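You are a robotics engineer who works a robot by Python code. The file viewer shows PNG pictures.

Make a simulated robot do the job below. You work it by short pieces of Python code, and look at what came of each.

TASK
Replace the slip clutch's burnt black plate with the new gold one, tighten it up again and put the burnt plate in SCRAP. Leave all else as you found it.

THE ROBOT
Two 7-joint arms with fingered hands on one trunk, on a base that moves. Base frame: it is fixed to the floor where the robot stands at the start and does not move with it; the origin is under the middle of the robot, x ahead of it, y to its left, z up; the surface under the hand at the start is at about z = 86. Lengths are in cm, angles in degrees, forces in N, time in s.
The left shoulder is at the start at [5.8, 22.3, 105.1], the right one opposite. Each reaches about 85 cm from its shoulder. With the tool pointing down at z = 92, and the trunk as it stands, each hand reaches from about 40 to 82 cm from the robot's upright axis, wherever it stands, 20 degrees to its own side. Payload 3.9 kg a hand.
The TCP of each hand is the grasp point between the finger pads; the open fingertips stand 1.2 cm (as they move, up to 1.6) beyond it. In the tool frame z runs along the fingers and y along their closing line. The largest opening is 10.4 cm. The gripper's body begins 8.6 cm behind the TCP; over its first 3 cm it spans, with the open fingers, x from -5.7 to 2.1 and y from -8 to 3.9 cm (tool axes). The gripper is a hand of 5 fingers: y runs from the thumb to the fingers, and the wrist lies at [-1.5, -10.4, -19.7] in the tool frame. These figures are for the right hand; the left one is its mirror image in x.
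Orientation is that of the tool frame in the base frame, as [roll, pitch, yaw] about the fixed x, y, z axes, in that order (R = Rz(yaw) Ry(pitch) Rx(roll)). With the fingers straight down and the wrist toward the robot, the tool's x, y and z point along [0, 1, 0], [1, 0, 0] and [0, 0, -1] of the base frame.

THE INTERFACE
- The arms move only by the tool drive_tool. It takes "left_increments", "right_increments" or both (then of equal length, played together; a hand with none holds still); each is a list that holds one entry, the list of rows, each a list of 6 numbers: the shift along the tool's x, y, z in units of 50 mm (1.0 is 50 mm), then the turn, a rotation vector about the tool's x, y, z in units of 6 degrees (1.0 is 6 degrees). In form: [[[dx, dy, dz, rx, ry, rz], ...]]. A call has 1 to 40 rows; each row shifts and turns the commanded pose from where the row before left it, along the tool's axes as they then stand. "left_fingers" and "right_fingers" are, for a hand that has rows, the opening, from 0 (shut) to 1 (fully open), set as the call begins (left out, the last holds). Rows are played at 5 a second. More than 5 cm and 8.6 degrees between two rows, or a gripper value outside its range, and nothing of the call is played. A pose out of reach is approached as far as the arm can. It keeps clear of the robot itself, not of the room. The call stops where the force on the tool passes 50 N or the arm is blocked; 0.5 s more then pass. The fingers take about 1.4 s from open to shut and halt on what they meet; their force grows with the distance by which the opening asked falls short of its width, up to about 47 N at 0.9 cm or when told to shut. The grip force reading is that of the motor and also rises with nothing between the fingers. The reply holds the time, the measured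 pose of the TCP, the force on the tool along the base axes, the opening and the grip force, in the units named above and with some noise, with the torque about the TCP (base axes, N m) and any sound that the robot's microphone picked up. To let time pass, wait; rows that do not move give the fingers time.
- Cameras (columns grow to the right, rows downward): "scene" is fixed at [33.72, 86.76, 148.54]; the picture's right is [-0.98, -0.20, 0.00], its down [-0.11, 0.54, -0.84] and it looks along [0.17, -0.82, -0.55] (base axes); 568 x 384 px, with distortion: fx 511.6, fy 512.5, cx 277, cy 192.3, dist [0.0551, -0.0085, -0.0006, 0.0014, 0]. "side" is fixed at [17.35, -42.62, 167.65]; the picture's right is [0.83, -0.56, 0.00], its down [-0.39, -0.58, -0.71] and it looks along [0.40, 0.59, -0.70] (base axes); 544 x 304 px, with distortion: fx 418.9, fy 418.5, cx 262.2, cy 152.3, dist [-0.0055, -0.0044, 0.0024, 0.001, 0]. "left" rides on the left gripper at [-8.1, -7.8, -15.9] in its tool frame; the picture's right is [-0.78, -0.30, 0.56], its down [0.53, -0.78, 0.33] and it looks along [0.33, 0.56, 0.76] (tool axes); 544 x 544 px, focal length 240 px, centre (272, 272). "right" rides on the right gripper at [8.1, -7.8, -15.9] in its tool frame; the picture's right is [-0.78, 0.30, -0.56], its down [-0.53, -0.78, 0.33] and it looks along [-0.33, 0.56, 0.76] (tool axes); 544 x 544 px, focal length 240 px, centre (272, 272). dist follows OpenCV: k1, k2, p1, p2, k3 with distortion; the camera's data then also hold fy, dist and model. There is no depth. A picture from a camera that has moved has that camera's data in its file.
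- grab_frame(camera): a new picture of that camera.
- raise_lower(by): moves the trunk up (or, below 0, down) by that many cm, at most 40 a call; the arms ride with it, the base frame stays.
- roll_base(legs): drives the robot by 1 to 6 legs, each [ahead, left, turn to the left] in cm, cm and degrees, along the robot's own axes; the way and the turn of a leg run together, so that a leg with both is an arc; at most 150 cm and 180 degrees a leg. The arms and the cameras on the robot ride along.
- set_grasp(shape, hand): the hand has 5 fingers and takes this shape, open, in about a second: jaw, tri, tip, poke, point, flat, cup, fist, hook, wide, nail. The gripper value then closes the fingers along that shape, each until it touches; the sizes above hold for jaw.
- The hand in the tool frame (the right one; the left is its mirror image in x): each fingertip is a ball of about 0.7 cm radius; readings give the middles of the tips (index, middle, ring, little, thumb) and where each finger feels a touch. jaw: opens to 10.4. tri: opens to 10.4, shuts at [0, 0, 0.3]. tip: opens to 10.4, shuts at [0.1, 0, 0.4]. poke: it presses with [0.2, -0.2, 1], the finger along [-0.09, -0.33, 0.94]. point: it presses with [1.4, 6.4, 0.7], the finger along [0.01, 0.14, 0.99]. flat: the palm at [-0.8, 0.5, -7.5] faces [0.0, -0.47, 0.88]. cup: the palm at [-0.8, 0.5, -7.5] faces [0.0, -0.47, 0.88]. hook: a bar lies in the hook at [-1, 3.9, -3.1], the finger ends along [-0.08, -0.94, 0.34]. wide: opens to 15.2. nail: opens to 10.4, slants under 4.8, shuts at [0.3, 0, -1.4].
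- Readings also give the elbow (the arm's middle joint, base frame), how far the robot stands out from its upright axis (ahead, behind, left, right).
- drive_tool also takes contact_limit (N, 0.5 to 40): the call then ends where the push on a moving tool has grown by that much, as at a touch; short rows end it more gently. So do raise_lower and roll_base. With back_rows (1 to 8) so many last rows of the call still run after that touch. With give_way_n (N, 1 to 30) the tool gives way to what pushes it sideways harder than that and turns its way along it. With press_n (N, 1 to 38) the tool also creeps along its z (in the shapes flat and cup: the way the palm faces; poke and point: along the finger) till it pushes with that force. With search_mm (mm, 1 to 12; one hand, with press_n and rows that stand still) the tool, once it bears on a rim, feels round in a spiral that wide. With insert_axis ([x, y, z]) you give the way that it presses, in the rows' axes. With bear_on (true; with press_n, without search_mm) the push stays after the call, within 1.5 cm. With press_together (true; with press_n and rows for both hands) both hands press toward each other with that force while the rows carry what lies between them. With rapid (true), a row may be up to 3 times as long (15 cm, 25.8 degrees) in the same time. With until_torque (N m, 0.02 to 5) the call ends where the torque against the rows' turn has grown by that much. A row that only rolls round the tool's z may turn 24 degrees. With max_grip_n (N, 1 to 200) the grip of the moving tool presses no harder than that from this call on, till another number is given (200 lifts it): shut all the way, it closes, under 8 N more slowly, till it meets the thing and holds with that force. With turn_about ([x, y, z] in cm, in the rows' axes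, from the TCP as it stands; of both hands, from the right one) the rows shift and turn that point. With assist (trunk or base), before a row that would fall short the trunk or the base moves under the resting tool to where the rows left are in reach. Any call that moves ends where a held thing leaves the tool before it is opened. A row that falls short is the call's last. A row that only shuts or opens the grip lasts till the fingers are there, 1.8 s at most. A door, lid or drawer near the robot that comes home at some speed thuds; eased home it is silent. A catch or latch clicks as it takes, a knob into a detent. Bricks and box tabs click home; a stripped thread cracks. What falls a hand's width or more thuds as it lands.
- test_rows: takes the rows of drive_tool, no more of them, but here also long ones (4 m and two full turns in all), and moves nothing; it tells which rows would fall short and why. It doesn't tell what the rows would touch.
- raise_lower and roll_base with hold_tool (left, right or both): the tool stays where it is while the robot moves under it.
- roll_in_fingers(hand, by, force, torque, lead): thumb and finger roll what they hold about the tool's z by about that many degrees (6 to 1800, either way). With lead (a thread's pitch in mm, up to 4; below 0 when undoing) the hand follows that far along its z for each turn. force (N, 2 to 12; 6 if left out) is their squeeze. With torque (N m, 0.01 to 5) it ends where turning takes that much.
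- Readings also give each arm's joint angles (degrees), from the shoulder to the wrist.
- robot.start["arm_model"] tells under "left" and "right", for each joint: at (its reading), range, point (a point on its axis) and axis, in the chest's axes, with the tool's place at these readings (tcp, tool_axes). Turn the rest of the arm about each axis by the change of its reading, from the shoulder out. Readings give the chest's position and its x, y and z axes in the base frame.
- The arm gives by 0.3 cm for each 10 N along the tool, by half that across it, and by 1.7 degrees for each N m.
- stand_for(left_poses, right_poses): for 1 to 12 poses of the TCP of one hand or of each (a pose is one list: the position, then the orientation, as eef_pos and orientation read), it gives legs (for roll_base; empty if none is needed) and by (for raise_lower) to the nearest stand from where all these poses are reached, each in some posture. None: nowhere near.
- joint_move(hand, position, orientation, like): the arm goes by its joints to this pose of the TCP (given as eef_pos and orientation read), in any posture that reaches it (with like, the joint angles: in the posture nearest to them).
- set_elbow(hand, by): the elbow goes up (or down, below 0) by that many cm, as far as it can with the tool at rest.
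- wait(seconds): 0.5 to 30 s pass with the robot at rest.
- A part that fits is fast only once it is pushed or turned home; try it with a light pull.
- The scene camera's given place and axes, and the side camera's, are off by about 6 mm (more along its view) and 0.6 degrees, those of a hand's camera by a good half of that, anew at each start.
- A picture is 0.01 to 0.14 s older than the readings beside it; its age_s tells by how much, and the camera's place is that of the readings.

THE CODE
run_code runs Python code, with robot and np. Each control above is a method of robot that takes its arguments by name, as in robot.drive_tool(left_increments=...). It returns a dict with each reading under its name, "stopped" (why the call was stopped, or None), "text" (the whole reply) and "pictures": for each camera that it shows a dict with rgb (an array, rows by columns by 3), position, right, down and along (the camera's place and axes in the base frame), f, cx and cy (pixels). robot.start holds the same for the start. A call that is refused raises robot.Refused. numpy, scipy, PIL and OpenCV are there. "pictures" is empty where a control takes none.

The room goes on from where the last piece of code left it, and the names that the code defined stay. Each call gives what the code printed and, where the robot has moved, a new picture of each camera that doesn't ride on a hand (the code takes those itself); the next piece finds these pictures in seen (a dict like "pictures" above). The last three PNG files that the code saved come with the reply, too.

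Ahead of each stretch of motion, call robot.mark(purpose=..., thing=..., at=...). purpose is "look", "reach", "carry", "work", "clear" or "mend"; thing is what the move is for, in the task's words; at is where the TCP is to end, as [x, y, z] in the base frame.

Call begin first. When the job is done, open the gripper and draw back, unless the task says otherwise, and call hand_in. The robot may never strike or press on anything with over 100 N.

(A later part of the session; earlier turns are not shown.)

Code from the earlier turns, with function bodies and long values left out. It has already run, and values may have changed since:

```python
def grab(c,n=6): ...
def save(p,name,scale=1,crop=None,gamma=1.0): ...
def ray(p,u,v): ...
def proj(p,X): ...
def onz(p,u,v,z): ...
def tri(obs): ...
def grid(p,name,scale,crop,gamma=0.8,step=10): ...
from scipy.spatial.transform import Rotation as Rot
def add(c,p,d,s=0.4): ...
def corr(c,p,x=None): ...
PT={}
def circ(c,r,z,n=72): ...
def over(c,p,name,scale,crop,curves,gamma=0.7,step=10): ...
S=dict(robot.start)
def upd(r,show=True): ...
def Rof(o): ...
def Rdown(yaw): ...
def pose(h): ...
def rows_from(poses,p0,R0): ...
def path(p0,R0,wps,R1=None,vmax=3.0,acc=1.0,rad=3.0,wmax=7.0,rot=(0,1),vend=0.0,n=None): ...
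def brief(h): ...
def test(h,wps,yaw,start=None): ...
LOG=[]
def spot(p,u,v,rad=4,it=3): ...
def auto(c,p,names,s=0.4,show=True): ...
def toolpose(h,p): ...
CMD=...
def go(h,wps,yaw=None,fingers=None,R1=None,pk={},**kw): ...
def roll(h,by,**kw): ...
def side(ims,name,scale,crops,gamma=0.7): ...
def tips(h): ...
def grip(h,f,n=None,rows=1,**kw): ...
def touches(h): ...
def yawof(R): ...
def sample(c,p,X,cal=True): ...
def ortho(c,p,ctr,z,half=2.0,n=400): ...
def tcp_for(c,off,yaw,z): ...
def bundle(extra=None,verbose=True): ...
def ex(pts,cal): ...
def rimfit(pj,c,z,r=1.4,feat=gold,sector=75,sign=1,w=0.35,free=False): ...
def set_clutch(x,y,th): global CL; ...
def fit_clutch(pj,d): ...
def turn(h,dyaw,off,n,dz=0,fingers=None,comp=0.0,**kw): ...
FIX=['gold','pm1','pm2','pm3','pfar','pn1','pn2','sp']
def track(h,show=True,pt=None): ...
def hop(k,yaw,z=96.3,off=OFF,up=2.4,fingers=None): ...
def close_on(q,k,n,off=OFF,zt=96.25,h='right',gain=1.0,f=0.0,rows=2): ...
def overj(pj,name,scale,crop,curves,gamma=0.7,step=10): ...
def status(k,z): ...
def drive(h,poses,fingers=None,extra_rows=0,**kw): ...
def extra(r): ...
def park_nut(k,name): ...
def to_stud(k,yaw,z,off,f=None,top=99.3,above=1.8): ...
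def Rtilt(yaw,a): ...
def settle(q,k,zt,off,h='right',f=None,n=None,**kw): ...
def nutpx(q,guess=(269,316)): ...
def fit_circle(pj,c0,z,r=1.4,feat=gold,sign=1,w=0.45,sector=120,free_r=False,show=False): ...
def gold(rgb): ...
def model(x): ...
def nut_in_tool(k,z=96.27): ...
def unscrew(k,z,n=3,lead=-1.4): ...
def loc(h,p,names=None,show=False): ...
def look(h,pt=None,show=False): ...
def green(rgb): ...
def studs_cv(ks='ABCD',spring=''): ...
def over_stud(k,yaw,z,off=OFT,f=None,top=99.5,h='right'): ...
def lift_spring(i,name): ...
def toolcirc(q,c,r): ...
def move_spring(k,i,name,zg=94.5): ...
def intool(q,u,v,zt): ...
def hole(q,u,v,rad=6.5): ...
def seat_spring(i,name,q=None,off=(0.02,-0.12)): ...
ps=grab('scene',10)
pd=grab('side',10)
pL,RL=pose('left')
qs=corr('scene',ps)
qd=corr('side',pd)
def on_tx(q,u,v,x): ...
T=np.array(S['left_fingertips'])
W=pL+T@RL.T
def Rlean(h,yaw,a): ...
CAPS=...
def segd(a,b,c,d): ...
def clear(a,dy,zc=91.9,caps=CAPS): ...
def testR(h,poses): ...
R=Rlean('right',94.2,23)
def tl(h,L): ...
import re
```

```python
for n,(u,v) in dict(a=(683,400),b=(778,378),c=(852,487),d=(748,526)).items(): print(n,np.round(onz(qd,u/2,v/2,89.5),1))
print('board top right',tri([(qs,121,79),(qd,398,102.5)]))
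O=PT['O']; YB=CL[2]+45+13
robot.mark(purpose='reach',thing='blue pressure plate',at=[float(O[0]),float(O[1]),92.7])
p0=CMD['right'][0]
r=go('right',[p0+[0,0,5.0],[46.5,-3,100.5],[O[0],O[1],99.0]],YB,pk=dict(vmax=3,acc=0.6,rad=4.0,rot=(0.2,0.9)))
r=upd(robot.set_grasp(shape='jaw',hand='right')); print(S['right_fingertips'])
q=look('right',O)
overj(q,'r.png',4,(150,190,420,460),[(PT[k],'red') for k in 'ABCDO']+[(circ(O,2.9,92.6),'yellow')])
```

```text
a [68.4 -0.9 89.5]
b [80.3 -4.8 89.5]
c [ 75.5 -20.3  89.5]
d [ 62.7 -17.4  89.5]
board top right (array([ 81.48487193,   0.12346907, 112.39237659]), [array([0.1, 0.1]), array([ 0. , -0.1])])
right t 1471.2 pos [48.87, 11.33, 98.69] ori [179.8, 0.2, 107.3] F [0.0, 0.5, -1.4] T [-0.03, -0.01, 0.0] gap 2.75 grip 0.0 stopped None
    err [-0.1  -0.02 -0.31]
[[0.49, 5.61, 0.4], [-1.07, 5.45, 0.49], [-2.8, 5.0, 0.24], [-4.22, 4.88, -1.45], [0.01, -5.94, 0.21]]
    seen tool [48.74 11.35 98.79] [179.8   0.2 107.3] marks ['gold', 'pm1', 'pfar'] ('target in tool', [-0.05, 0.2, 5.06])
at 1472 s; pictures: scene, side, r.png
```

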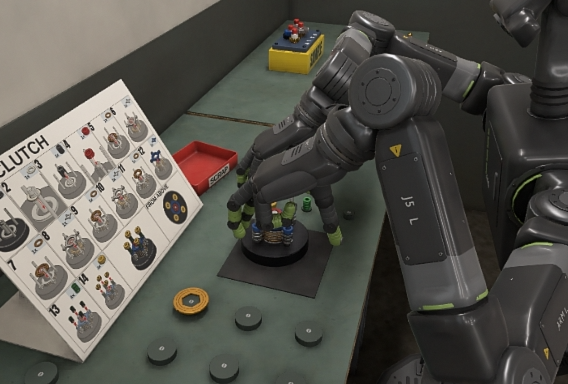

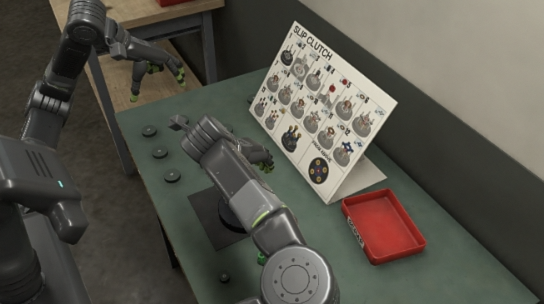

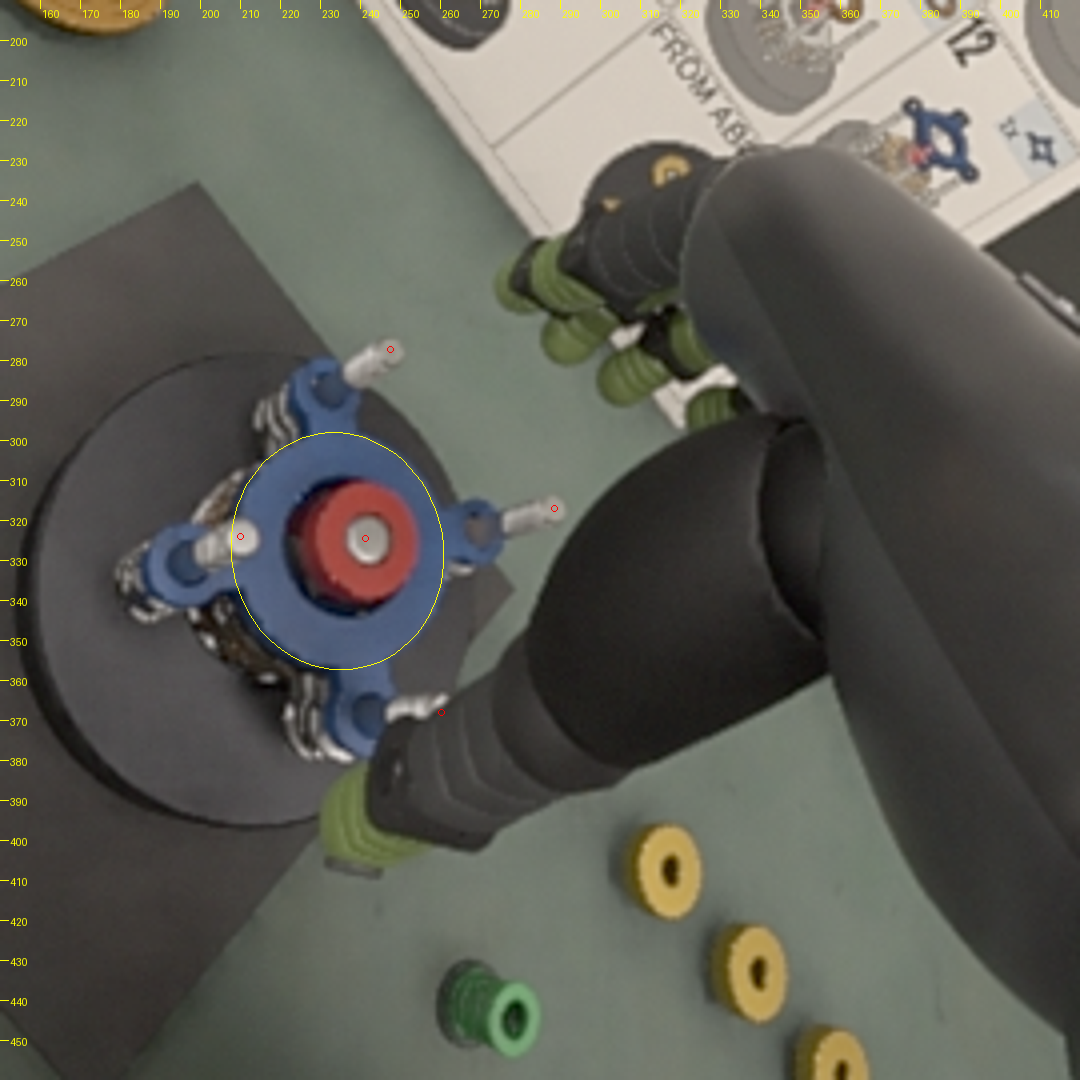

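```python
q0=q
p0,R0=CMD['right']
d=np.array([O[0]-q['tp'][0],O[1]-q['tp'][1],92.8-q['tp'][2]])
r=go('right',[p0+[d[0],d[1],-1.5],p0+d],fingers=0.78,pk=dict(vmax=0.5,acc=0.3,rad=1.0),contact_limit=4); print(S['right_fingertips'])
q=look('right',O)
overj(q,'r.png',4,(150,190,420,460),[(PT[k],'red') for k in 'ABCDO']+[(circ(O,2.9,92.6),'yellow')])
ql=look('left'); 
overj(ql,'l.png',8,(430,100,544,260),[(PT[k],'red') for k in 'ABCDO'])
```

```text
right t 1477.4 pos [49.04, 11.29, 92.87] ori [179.8, 0.2, 107.3] F [0.4, 0.1, 0.7] T [-0.02, -0.01, -0.01] gap 8.12 grip 0.1 stopped None
    err [-0.16 -0.06 -0.14]
[[0.66, 4.78, 0.32], [-1.04, 4.76, 0.37], [-2.76, 4.9, 0.09], [-4.21, 4.87, -1.51], [0.05, -4.92, 0.24]]
    seen tool [48.94 11.42 92.81] [179.7   0.2 107.3] marks ['gold', 'pm1', 'pfar'] ('target in tool', [-0.08, 0.01, -0.92])
    seen tool [ 42.12  36.89 110.1 ] [-179.9   -0.    89.9] marks ['gold', 'pm1', 'pm2', 'pm3', 'pfar', 'pn1', 'pn2']
at 1477 s; pictures: scene, side, r.png, l.png
```

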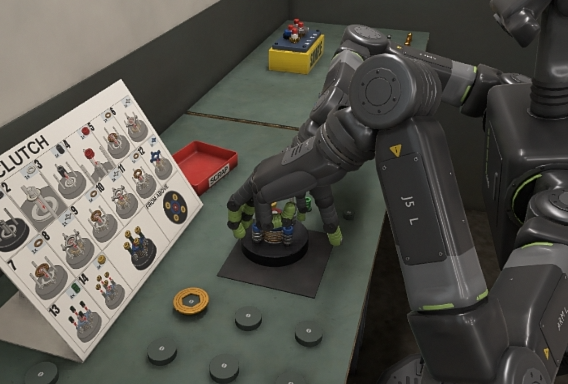

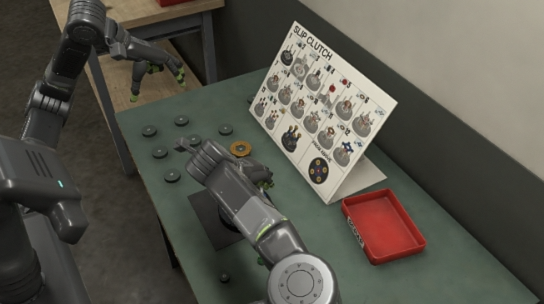

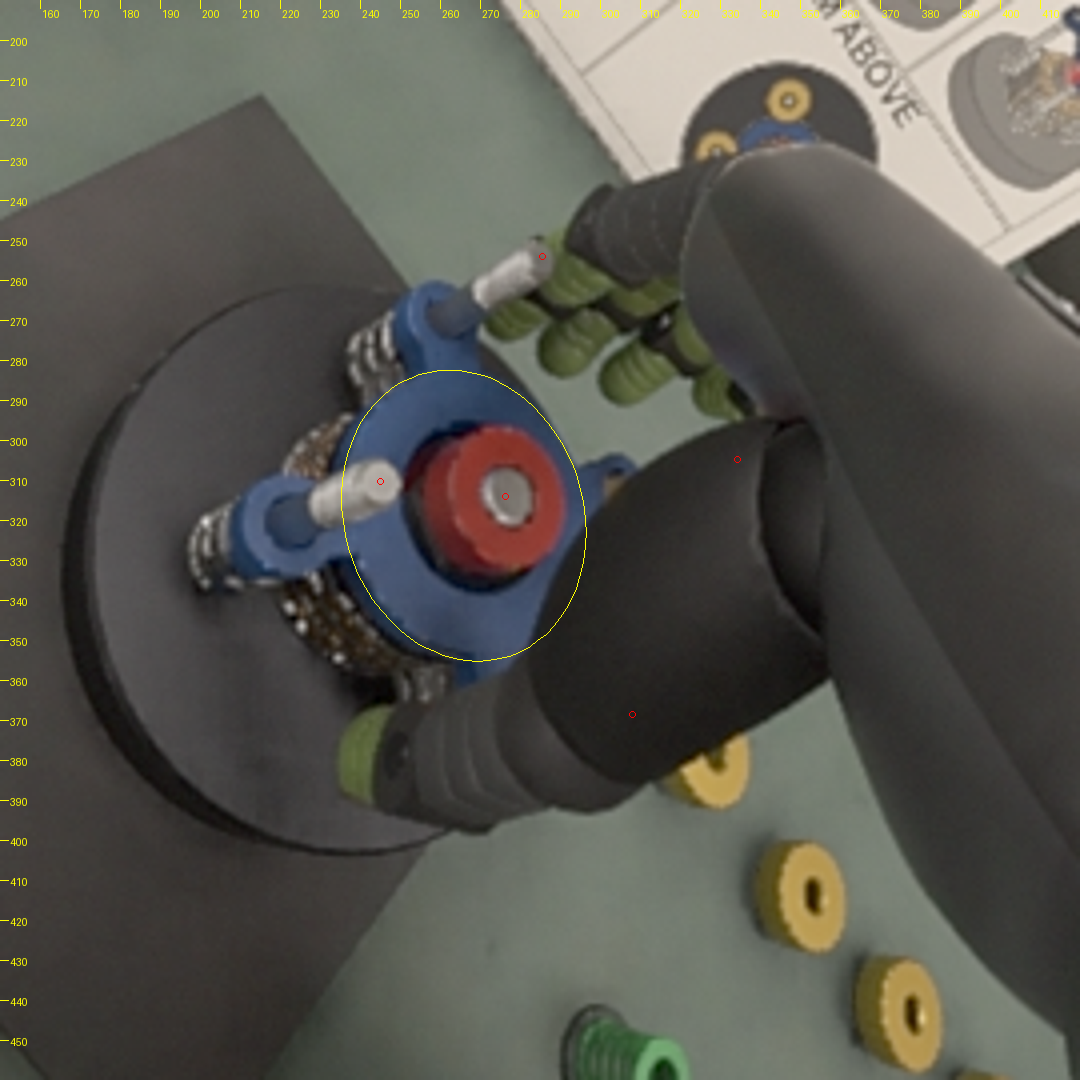

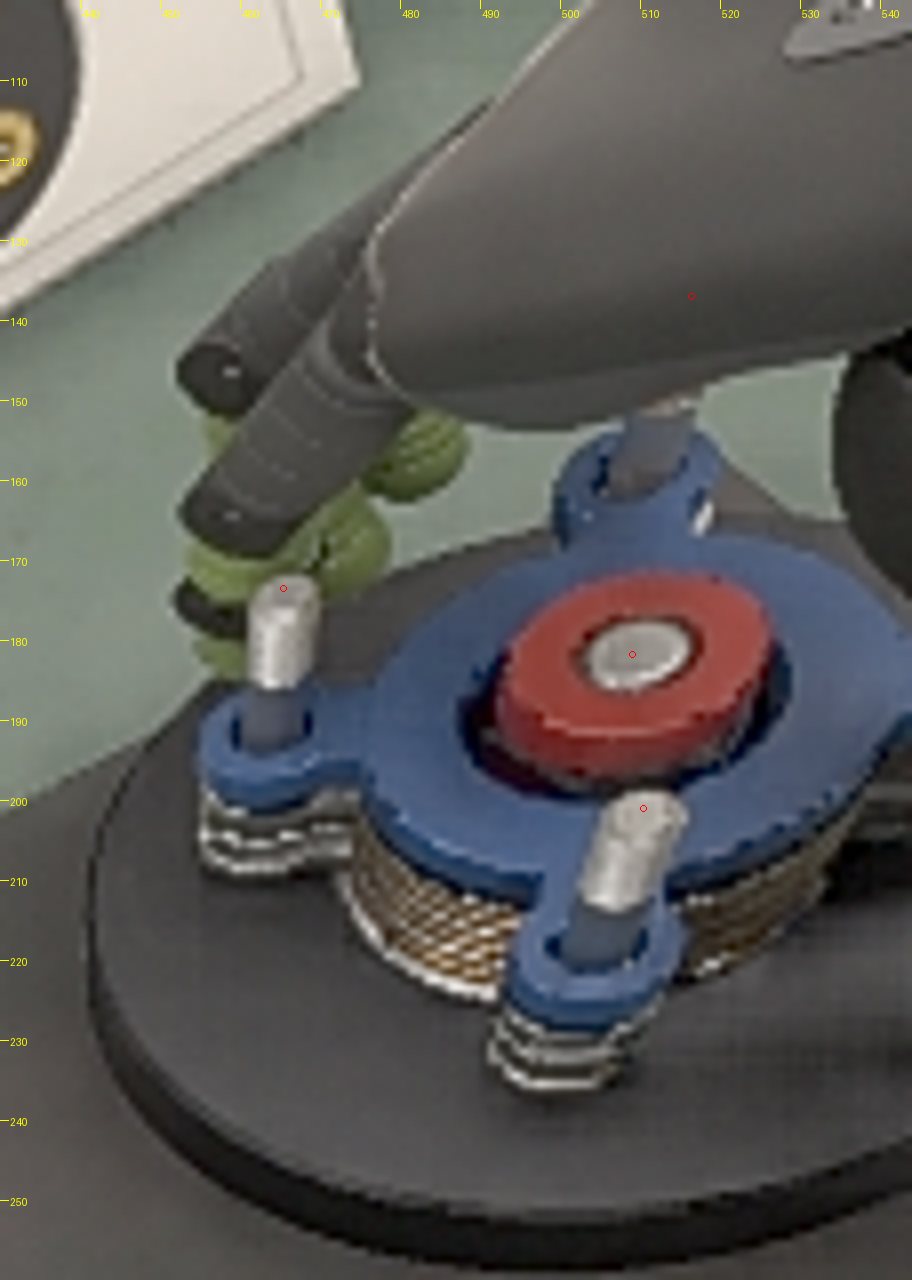

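```python
pl=grab('left',8); ql,tp,tR=loc('left',pl,FIX); ql['rgb']=pl['rgb']
overj(ql,'l.png',14,(465,185,544,245),[(circ(O,2.9,z),c) for z,c in ((92.6,'yellow'),(91.85,'red'),(91.0,'cyan'))],gamma=0.55)
save(ql,'l2.png',14,(465,185,544,245),gamma=0.55)
```

```text
at 1477 s; pictures: l.png, l2.png
```

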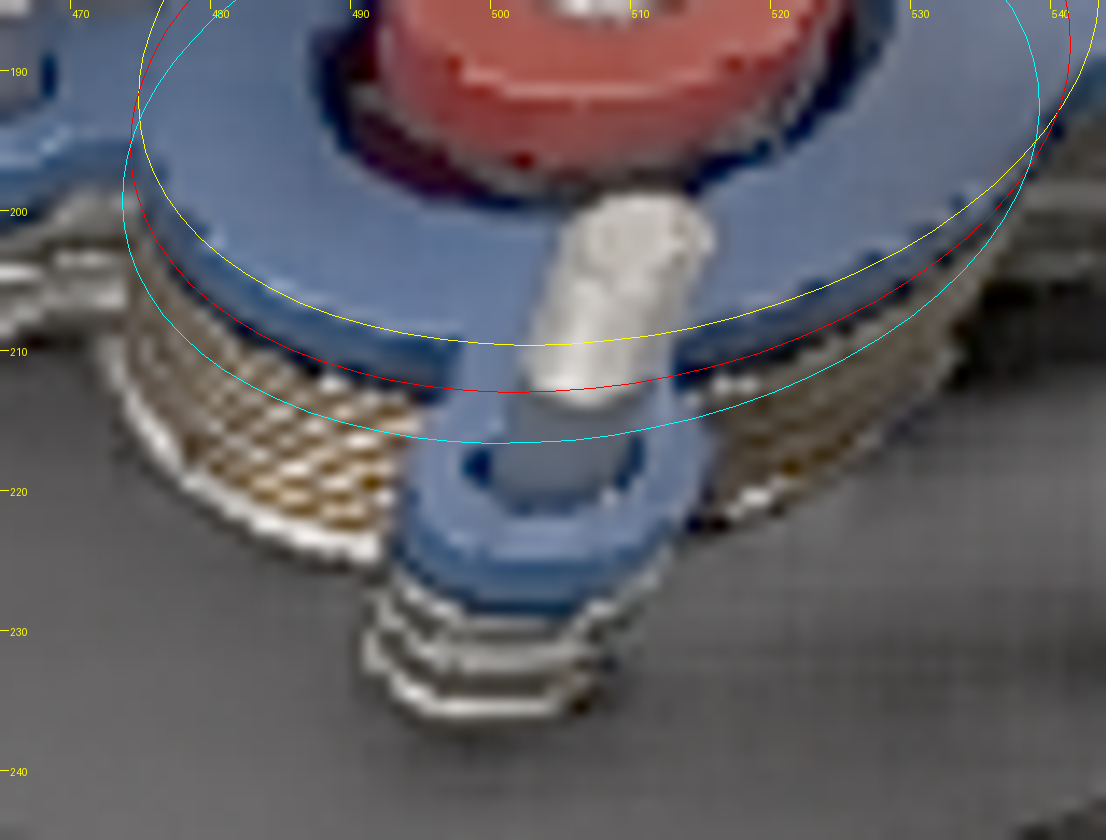

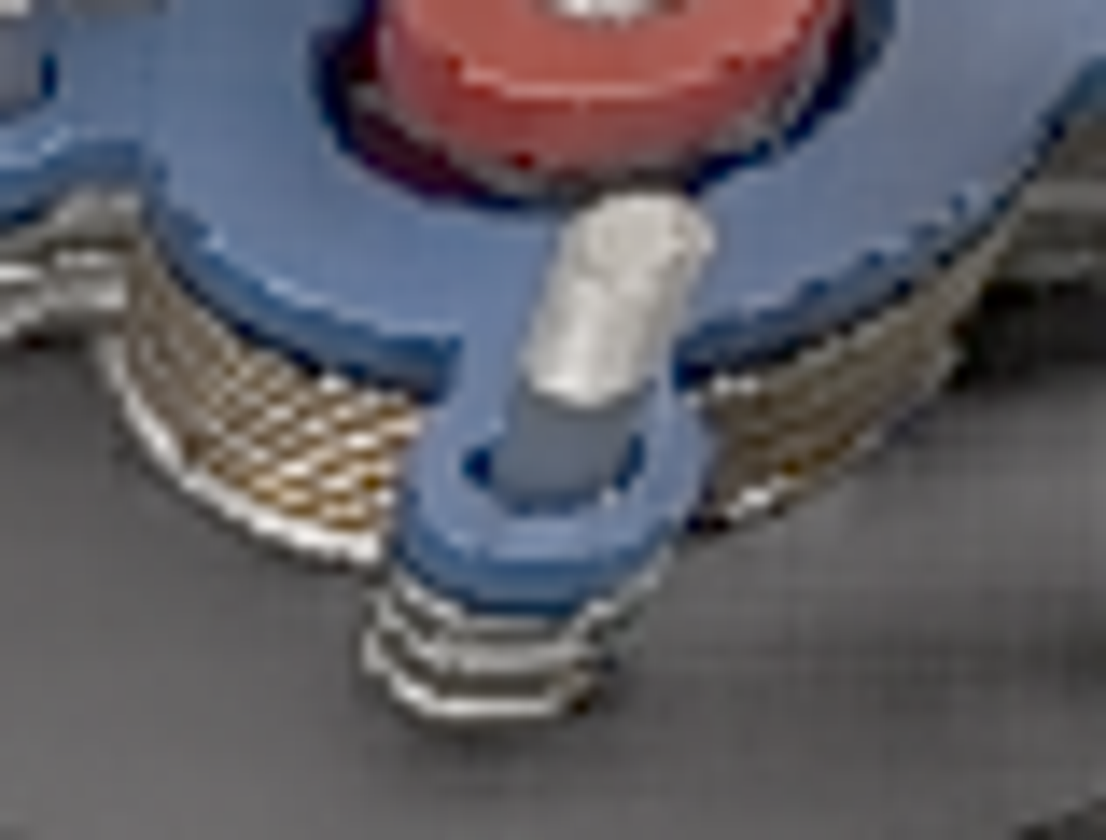

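```python
r=grip('right',0.49,8,rows=3); print(S['right_fingertips'])
q=look('right',O)
overj(q,'r.png',5,(190,230,370,410),[(PT[k],'red') for k in 'ABCDO']+[(circ(O,2.9,92.6),'yellow')])
ql=look('left'); 
overj(ql,'l.png',8,(430,120,544,250),[(PT[k],'red') for k in 'ABCDO'])
```

```text
right t 1479.4 pos [49.07, 11.26, 92.84] ori [179.8, 0.2, 107.4] F [0.3, -0.9, -0.3] T [-0.04, 0.02, 0.01] gap 5.2 grip 5.2 stopped None
    err [-0.13 -0.09 -0.17]
    tips [0.54, 3.28, 0.41] [0.05, -3.37, 0.32] touch ['right_touch: [[0.58, 3.0, 0.48], [-0.87, 2.77, 0.4], [-3.04, 2.9, 0.06], -, [0.09, -2.74, 0.28]]'] ['right_mean force: [0.19, -0.22, -0.04]']
[[0.54, 3.28, 0.41], [-1.09, 3.34, 0.37], [-2.61, 3.44, -0.07], [-4.18, 3.02, -1.19], [0.05, -3.37, 0.32]]
    seen tool [48.97 11.43 92.78] [179.7   0.3 107.3] marks ['gold'] ('target in tool', [-0.08, -0.02, -0.95])
    seen tool [ 42.13  36.89 110.09] [-179.9   -0.    89.9] marks ['gold', 'pm1', 'pm2', 'pm3', 'pfar', 'pn1', 'pn2']
at 1479 s; pictures: scene, side, r.png, l.png
```

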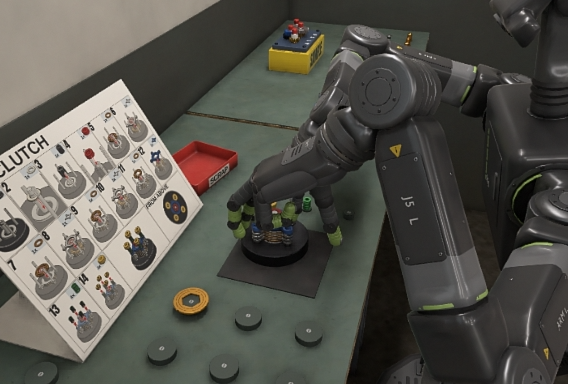

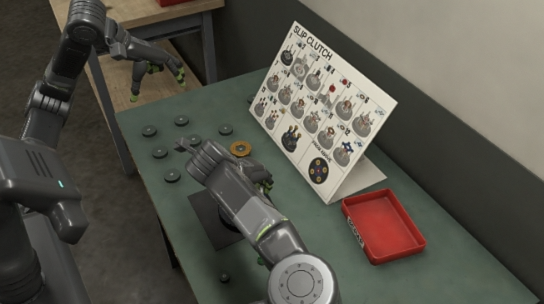

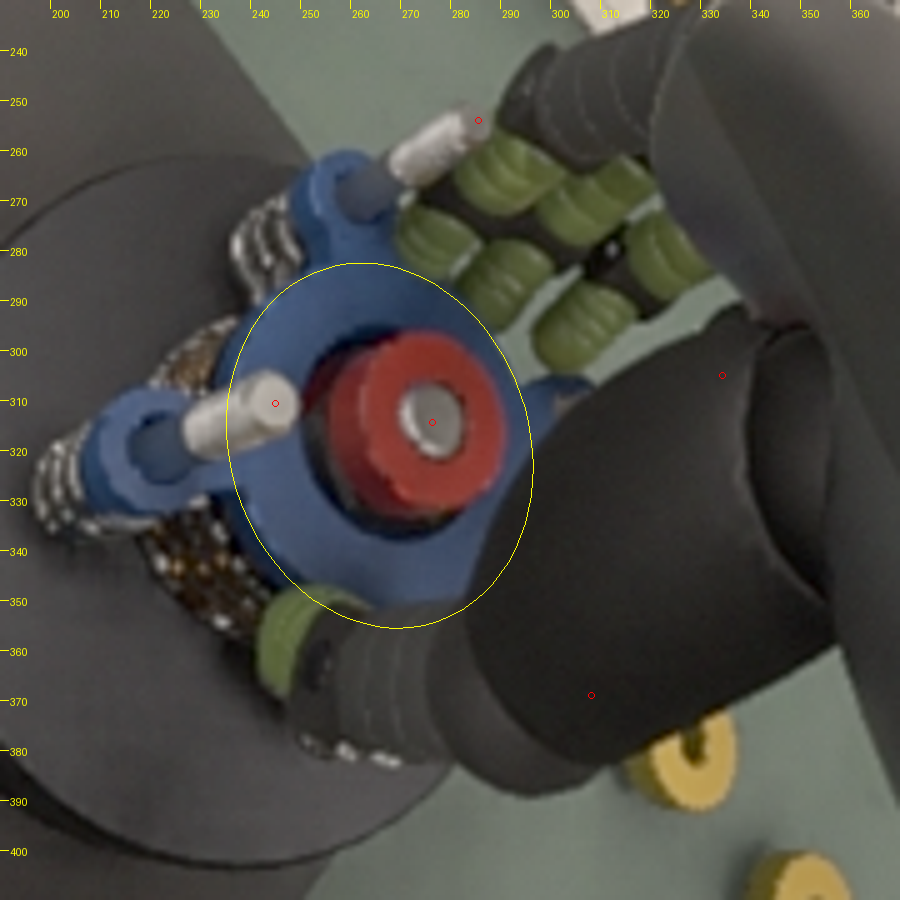

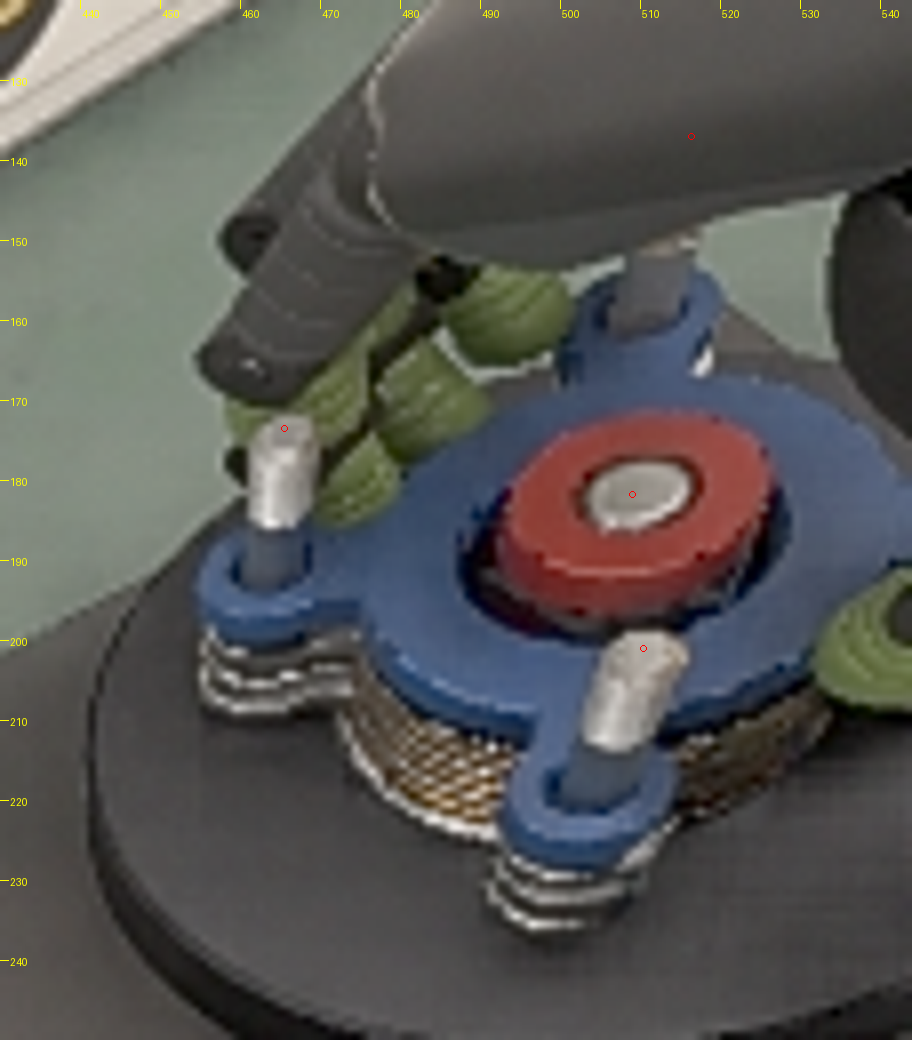

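```python
QB0=q; BLUE_CMD=(CMD['right'][0].copy(),CMD['right'][1].copy()); BLUE_POSE=pose('right')
robot.mark(purpose='carry',thing='blue pressure plate off the studs',at=[42.0,-34.0,100.0])
p0,R0=CMD['right']
r=go('right',[p0+[0,0,1.3]],pk=dict(vmax=0.3,acc=0.15),contact_limit=5); tips('right')
q=look('right',O)
overj(q,'r.png',5,(190,230,370,410),[(PT[k],'red') for k in 'ABCDO'])
ql=look('left'); 
overj(ql,'l.png',8,(430,120,544,250),[(PT[k],'red') for k in 'ABCDO'])
```

```text
right t 1481.1 pos [49.06, 11.33, 94.27] ori [179.9, 0.2, 107.3] F [-0.6, -0.9, -1.9] T [0.0, 0.0, -0.03] gap 5.1 grip 4.9 stopped None
    err [-0.14 -0.02 -0.04]
    tips [0.54, 3.28, 0.41] [0.05, -3.37, 0.32] touch ['right_touch: [[0.57, 2.9, 0.37], [-0.96, 2.85, 0.34], [-2.88, 2.89, 0.41], -, [-0.08, -2.87, 0.24]]'] []
    seen tool [48.97 11.42 94.13] [179.8   0.2 107.2] marks ['gold'] ('target in tool', [-0.06, -0.02, 0.4])
    seen tool [ 42.12  36.86 110.1 ] [-179.9   -0.    89.9] marks ['gold', 'pm1', 'pm2', 'pm3', 'pfar', 'pn1', 'pn2']
at 1481 s; pictures: scene, side, r.png, l.png
```

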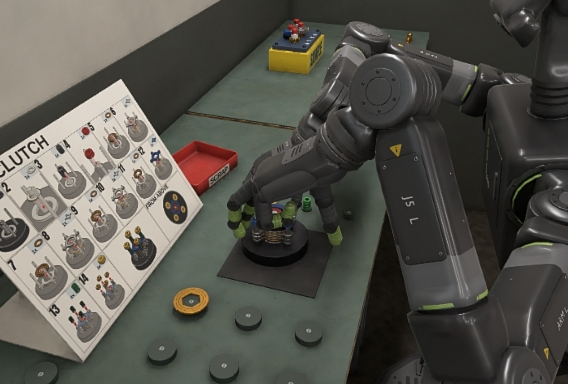

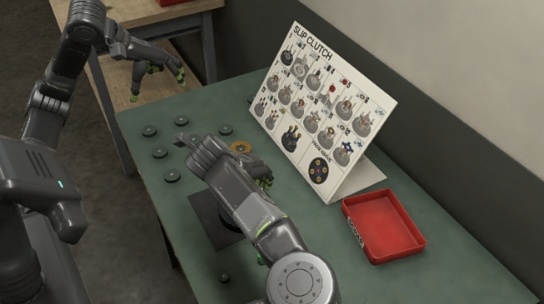

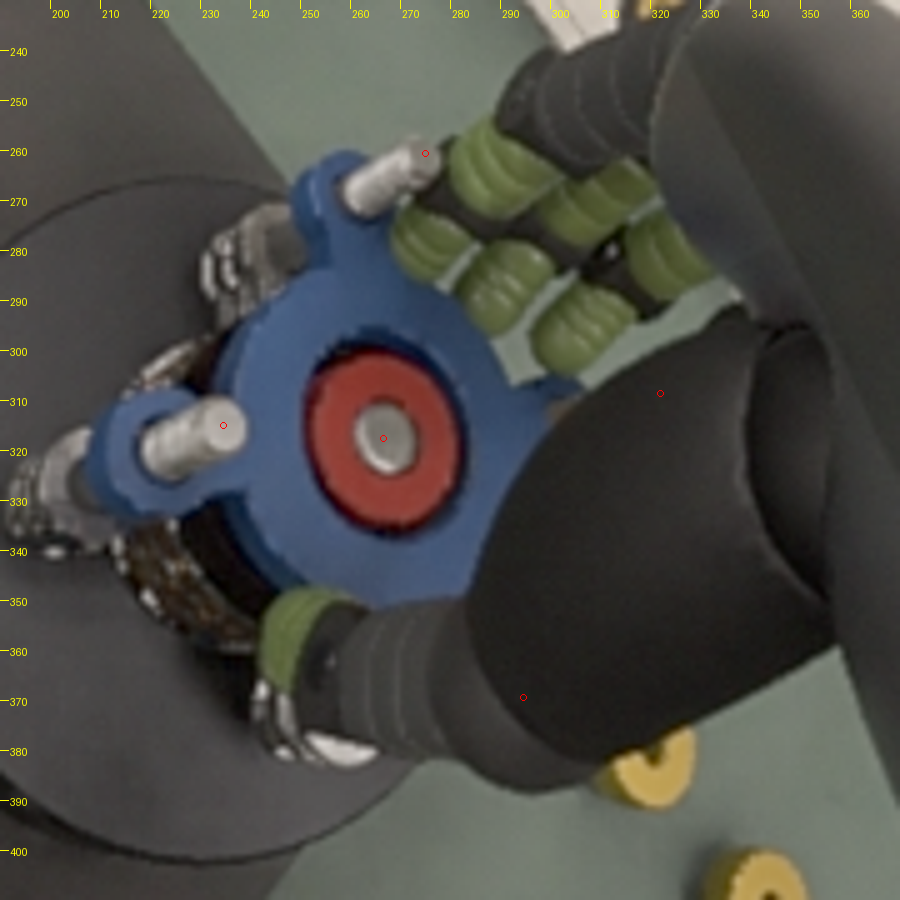

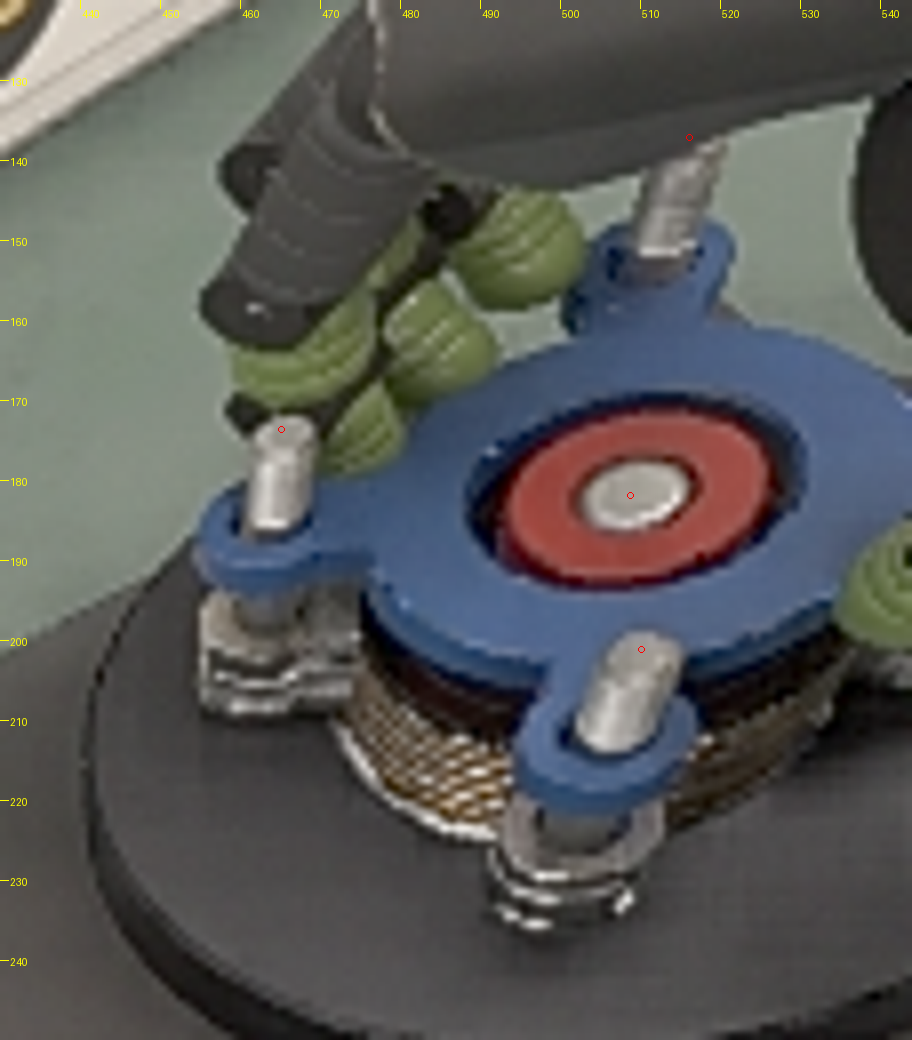

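```python
QB1=q
p0,R0=CMD['right']
r=go('right',[p0+[0,0,3.0]],pk=dict(vmax=0.45,acc=0.25,vend=0.2),contact_limit=5); tips('right')
QB2=look('right',O); BLUE_CMD2=(CMD['right'][0].copy(),CMD['right'][1].copy()); BLUE_POSE2=pose('right')
QB2L=look('left')
overj(QB2,'r.png',5,(170,230,350,410),[(PT[k],'red') for k in 'ABCDO'])
if not r['stopped']:
    p0,R0=CMD['right']
    r=go('right',[p0+[0,0,2.5],[43,-28,99.5]],pk=dict(vmax=3,acc=0.5,rad=2.3)); tips('right')
    pl=grab('left',8); ql,tp,tR=loc('left',pl,FIX); ql['rgb']=pl['rgb']
    overj(ql,'l.png',8,(430,120,544,250),[(PT[k],'red') for k in 'ABCDO'],gamma=0.55)
    pd=grab('side',10); qd=corr('side',pd)
    overj(qd,'d.png',14,(212,165,282,235),[(PT[k],'red') for k in 'ABCDO'],gamma=0.55)
```

```text
right t 1483.3 pos [49.13, 11.42, 97.09] ori [179.8, 0.2, 107.3] F [0.1, 0.0, -1.5] T [-0.01, 0.0, -0.02] gap 5.18 grip 3.5 stopped None
    err [-0.07  0.07 -0.22]
    tips [0.54, 3.28, 0.41] [0.05, -3.37, 0.32] touch ['right_touch: [[0.6, 2.9, 0.43], [-1.05, 2.82, 0.48], -, -, [0.05, -2.81, 0.28]]'] []
    seen tool [49.03 11.36 97.04] [179.8   0.2 107.3] marks ['gold', 'pm1', 'pfar'] ('target in tool', [0.02, -0.07, 3.31])
    seen tool [ 42.12  36.87 110.1 ] [-179.9   -0.    89.9] marks ['gold', 'pm1', 'pm2', 'pm3', 'pfar', 'pn1', 'pn2'] 
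right t 1484.3 pos [49.07, 11.26, 97.99] ori [179.9, 0.2, 107.3] F [0.4, 0.9, 0.6] T [0.0, -0.01, -0.02] gap 5.01 grip 0.0 stopped stopped in row 3 (right hand): the held thing left the tool; the commanded pose is now the measured one
    tips [0.58, 3.18, 0.41] [-0.04, -3.3, 0.29] touch [] []
at 1484 s; pictures: scene, side, r.png, l.png, d.png
```

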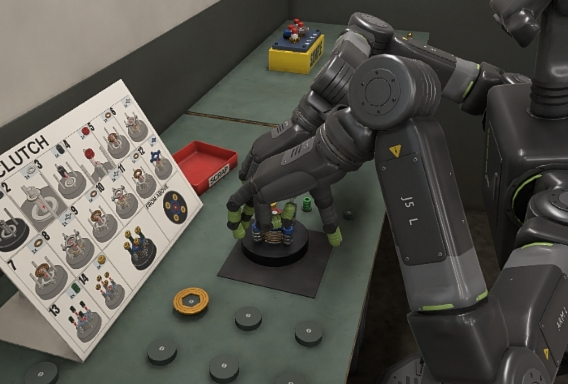

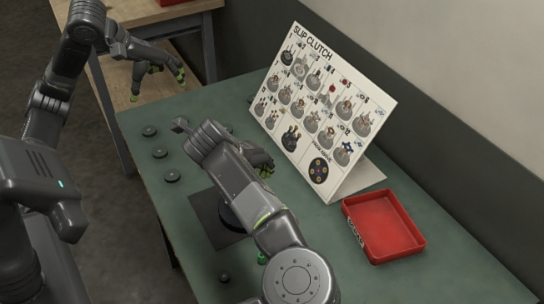

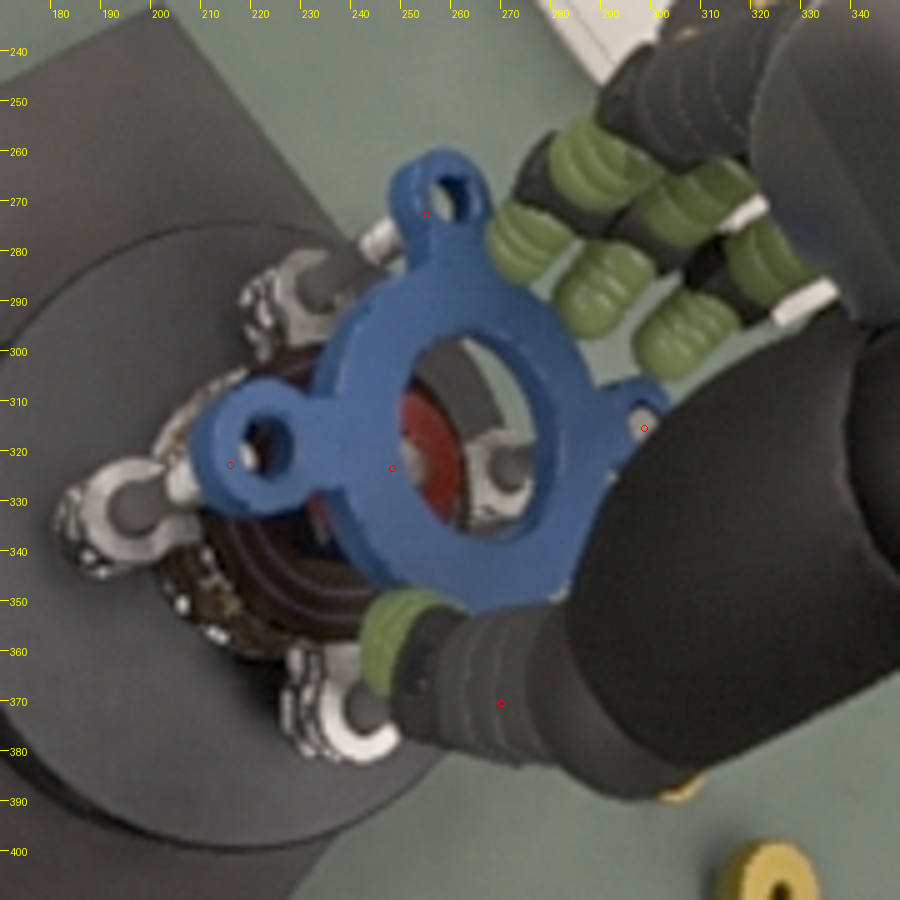

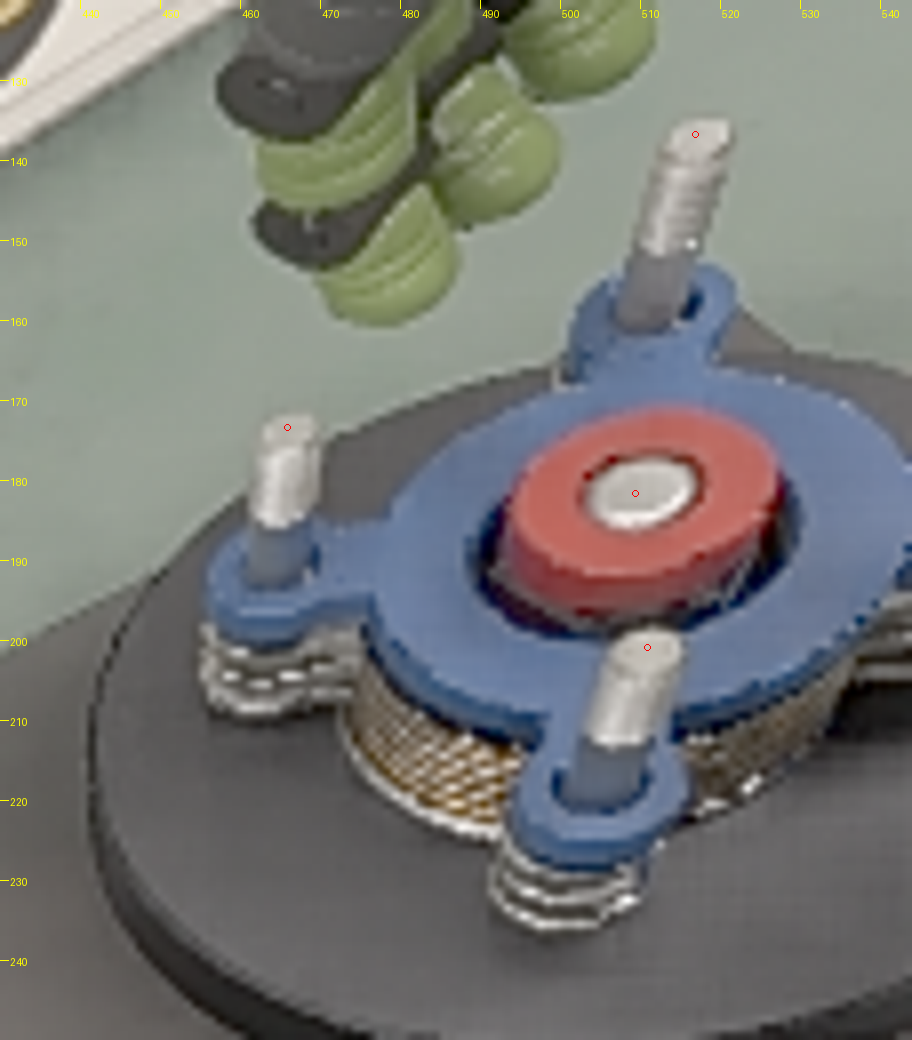

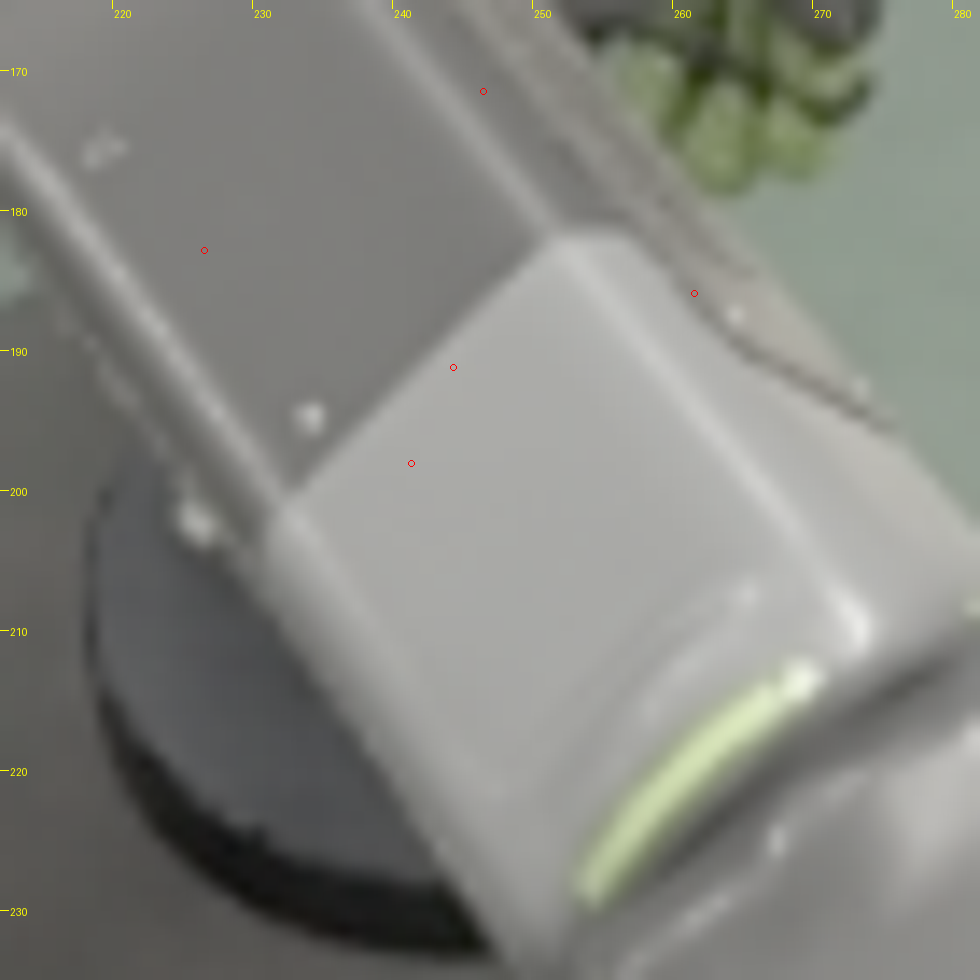

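```python
print(r['text'][:600])
robot.mark(purpose='mend',thing='blue pressure plate, gripped anew',at=[float(O[0]),float(O[1]),92.75])
CMD['right']=(CMD['right'][0],Rdown(YB))
q=look('right',O)
p0,R0=CMD['right']
t=BLUE_CMD[0]+[0,0,-0.05]
r=go('right',[[t[0],t[1],p0[2]-0.6],t],fingers=0.78,pk=dict(vmax=0.5,acc=0.15,rad=0.5),contact_limit=4); print(S['right_fingertips'])
q=look('right',O)
overj(q,'r.png',5,(190,230,370,410),[(PT[k],'red') for k in 'ABCDO']+[(circ(O,2.9,92.6),'yellow')])
```

```text
clock: 1484.3
left_eef_pos: [42.08, 36.98, 110.01]
left_orientation: [-180.0, 0.1, 89.9]
left_force: [-0.4, -0.7, -1.1]
left_torque: [-0.02, -0.01, -0.02]
left_finger_gap: 10.2
left_grasp_force: 0.1
left_shape: tri
left_fingertips: [[-0.86, 5.79, 0.3], [0.88, 5.95, 0.33], [2.56, -0.65, -5.64], [3.57, -0.76, -6.24], [-0.04, -6.07, 0.2]]
left_joint angles: [93.9, 66.9, -29.2, 111.1, 82.0, -114.4, 33.9]
left_elbow: [19.55, 51.97, 105.73]
right_eef_pos: [49.07, 11.26, 97.99]
right_orientation: [179.9, 0.2, 107.3]
right_force: [0.4, 0.9, 0.6]
right_torque: [0.0, -0.01, -0.02]
right_finger_gap: 5.01
    seen tool [49.09 11.32 97.87] [179.8   0.3 107.3] marks ['gold', 'pm1', 'pfar'] ('target in tool', [0.09, -0.12, 4.14])
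right t 1487.5 pos [49.12, 11.26, 92.98] ori [179.8, 0.2, 107.4] F [0.1, -1.2, -0.2] T [-0.01, 0.01, 0.01] gap 8.09 grip 0.1 stopped None
    err [-0.08 -0.09  0.02]
[[0.57, 4.68, 0.5], [-1.1, 4.73, 0.37], [-2.77, 4.78, -0.07], [-4.28, 4.51, -1.35], [-0.04, -4.89, 0.27]]
    seen tool [49.07 11.36 92.98] [179.7   0.3 107.3] marks ['gold', 'pfar'] ('target in tool', [0.02, -0.09, -0.75])
at 1488 s; pictures: scene, side, r.png
```

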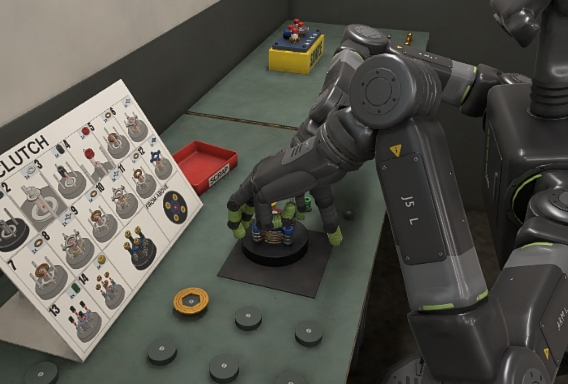

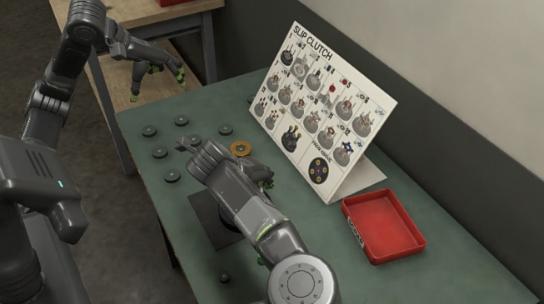

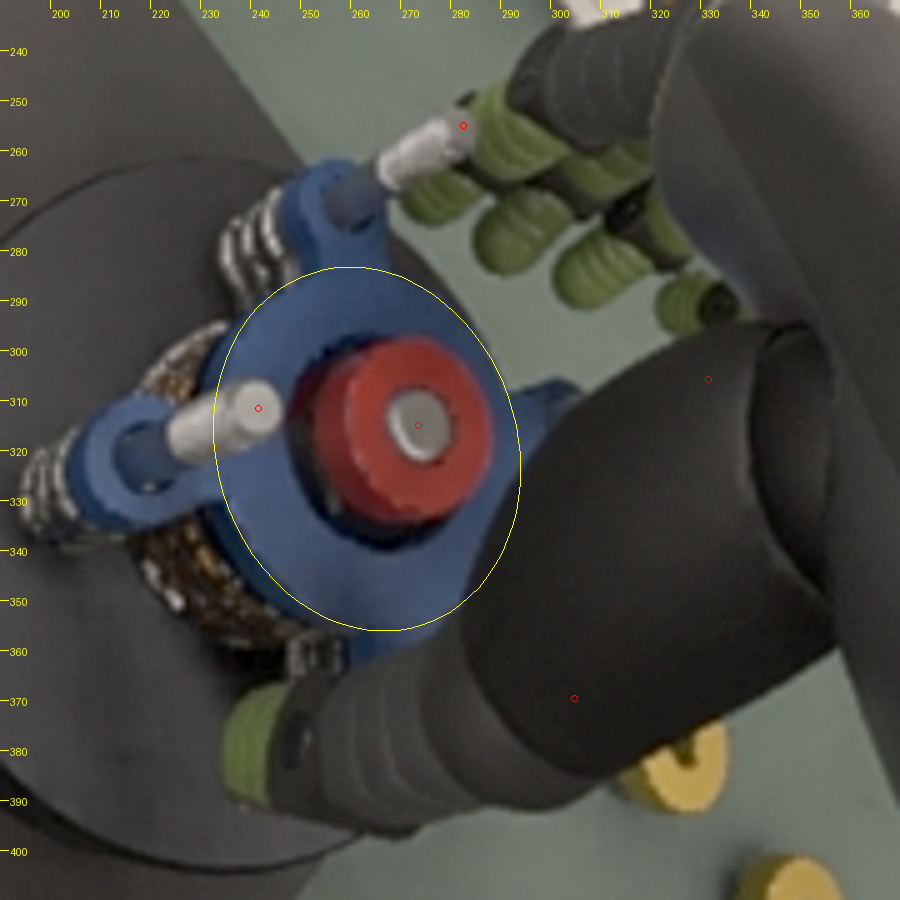

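```python
r=close_on(q,'O',15,off=(-0.03,-0.04),zt=92.72,f=0.44,rows=3); print(S['right_fingertips'])
q=look('right',O)
overj(q,'r.png',5,(190,230,370,410),[(PT[k],'red') for k in 'ABCDO']+[(circ(O,2.9,92.6),'yellow')])
ql=look('left'); 
overj(ql,'l.png',8,(430,120,544,250),[(PT[k],'red') for k in 'ABCDO'])
```

```text
right t 1488.8 pos [49.12, 11.2, 92.75] ori [179.8, 0.2, 107.4] F [-0.5, -0.2, -0.9] T [0.0, -0.04, 0.04] gap 5.08 grip 14.9 stopped None
    err [-0.02 -0.18  0.05]
    tips [0.58, 3.2, 0.45] [0.04, -3.37, 0.31] touch ['right_touch: [[0.58, 2.82, 0.43], [-0.94, 2.6, 0.36], [-3.07, 2.93, 0.11], -, [0.02, -2.84, 0.35]]'] ['right_mean force: [-0.44, -0.13, -0.18]']
[[0.58, 3.2, 0.45], [-1.11, 3.17, 0.29], [-2.75, 3.28, 0.0], [-4.24, 3.07, -1.23], [0.04, -3.37, 0.31]]
    seen tool [49.   11.27 92.75] [179.7   0.3 107.4] marks ['gold', 'pm1', 'pfar'] ('target in tool', [0.08, -0.0, -0.99])
    seen tool [ 42.09  36.86 110.12] [-179.9   -0.    89.9] marks ['gold', 'pm1', 'pm2', 'pm3', 'pfar', 'pn1', 'pn2']
at 1489 s; pictures: scene, side, r.png, l.png
```

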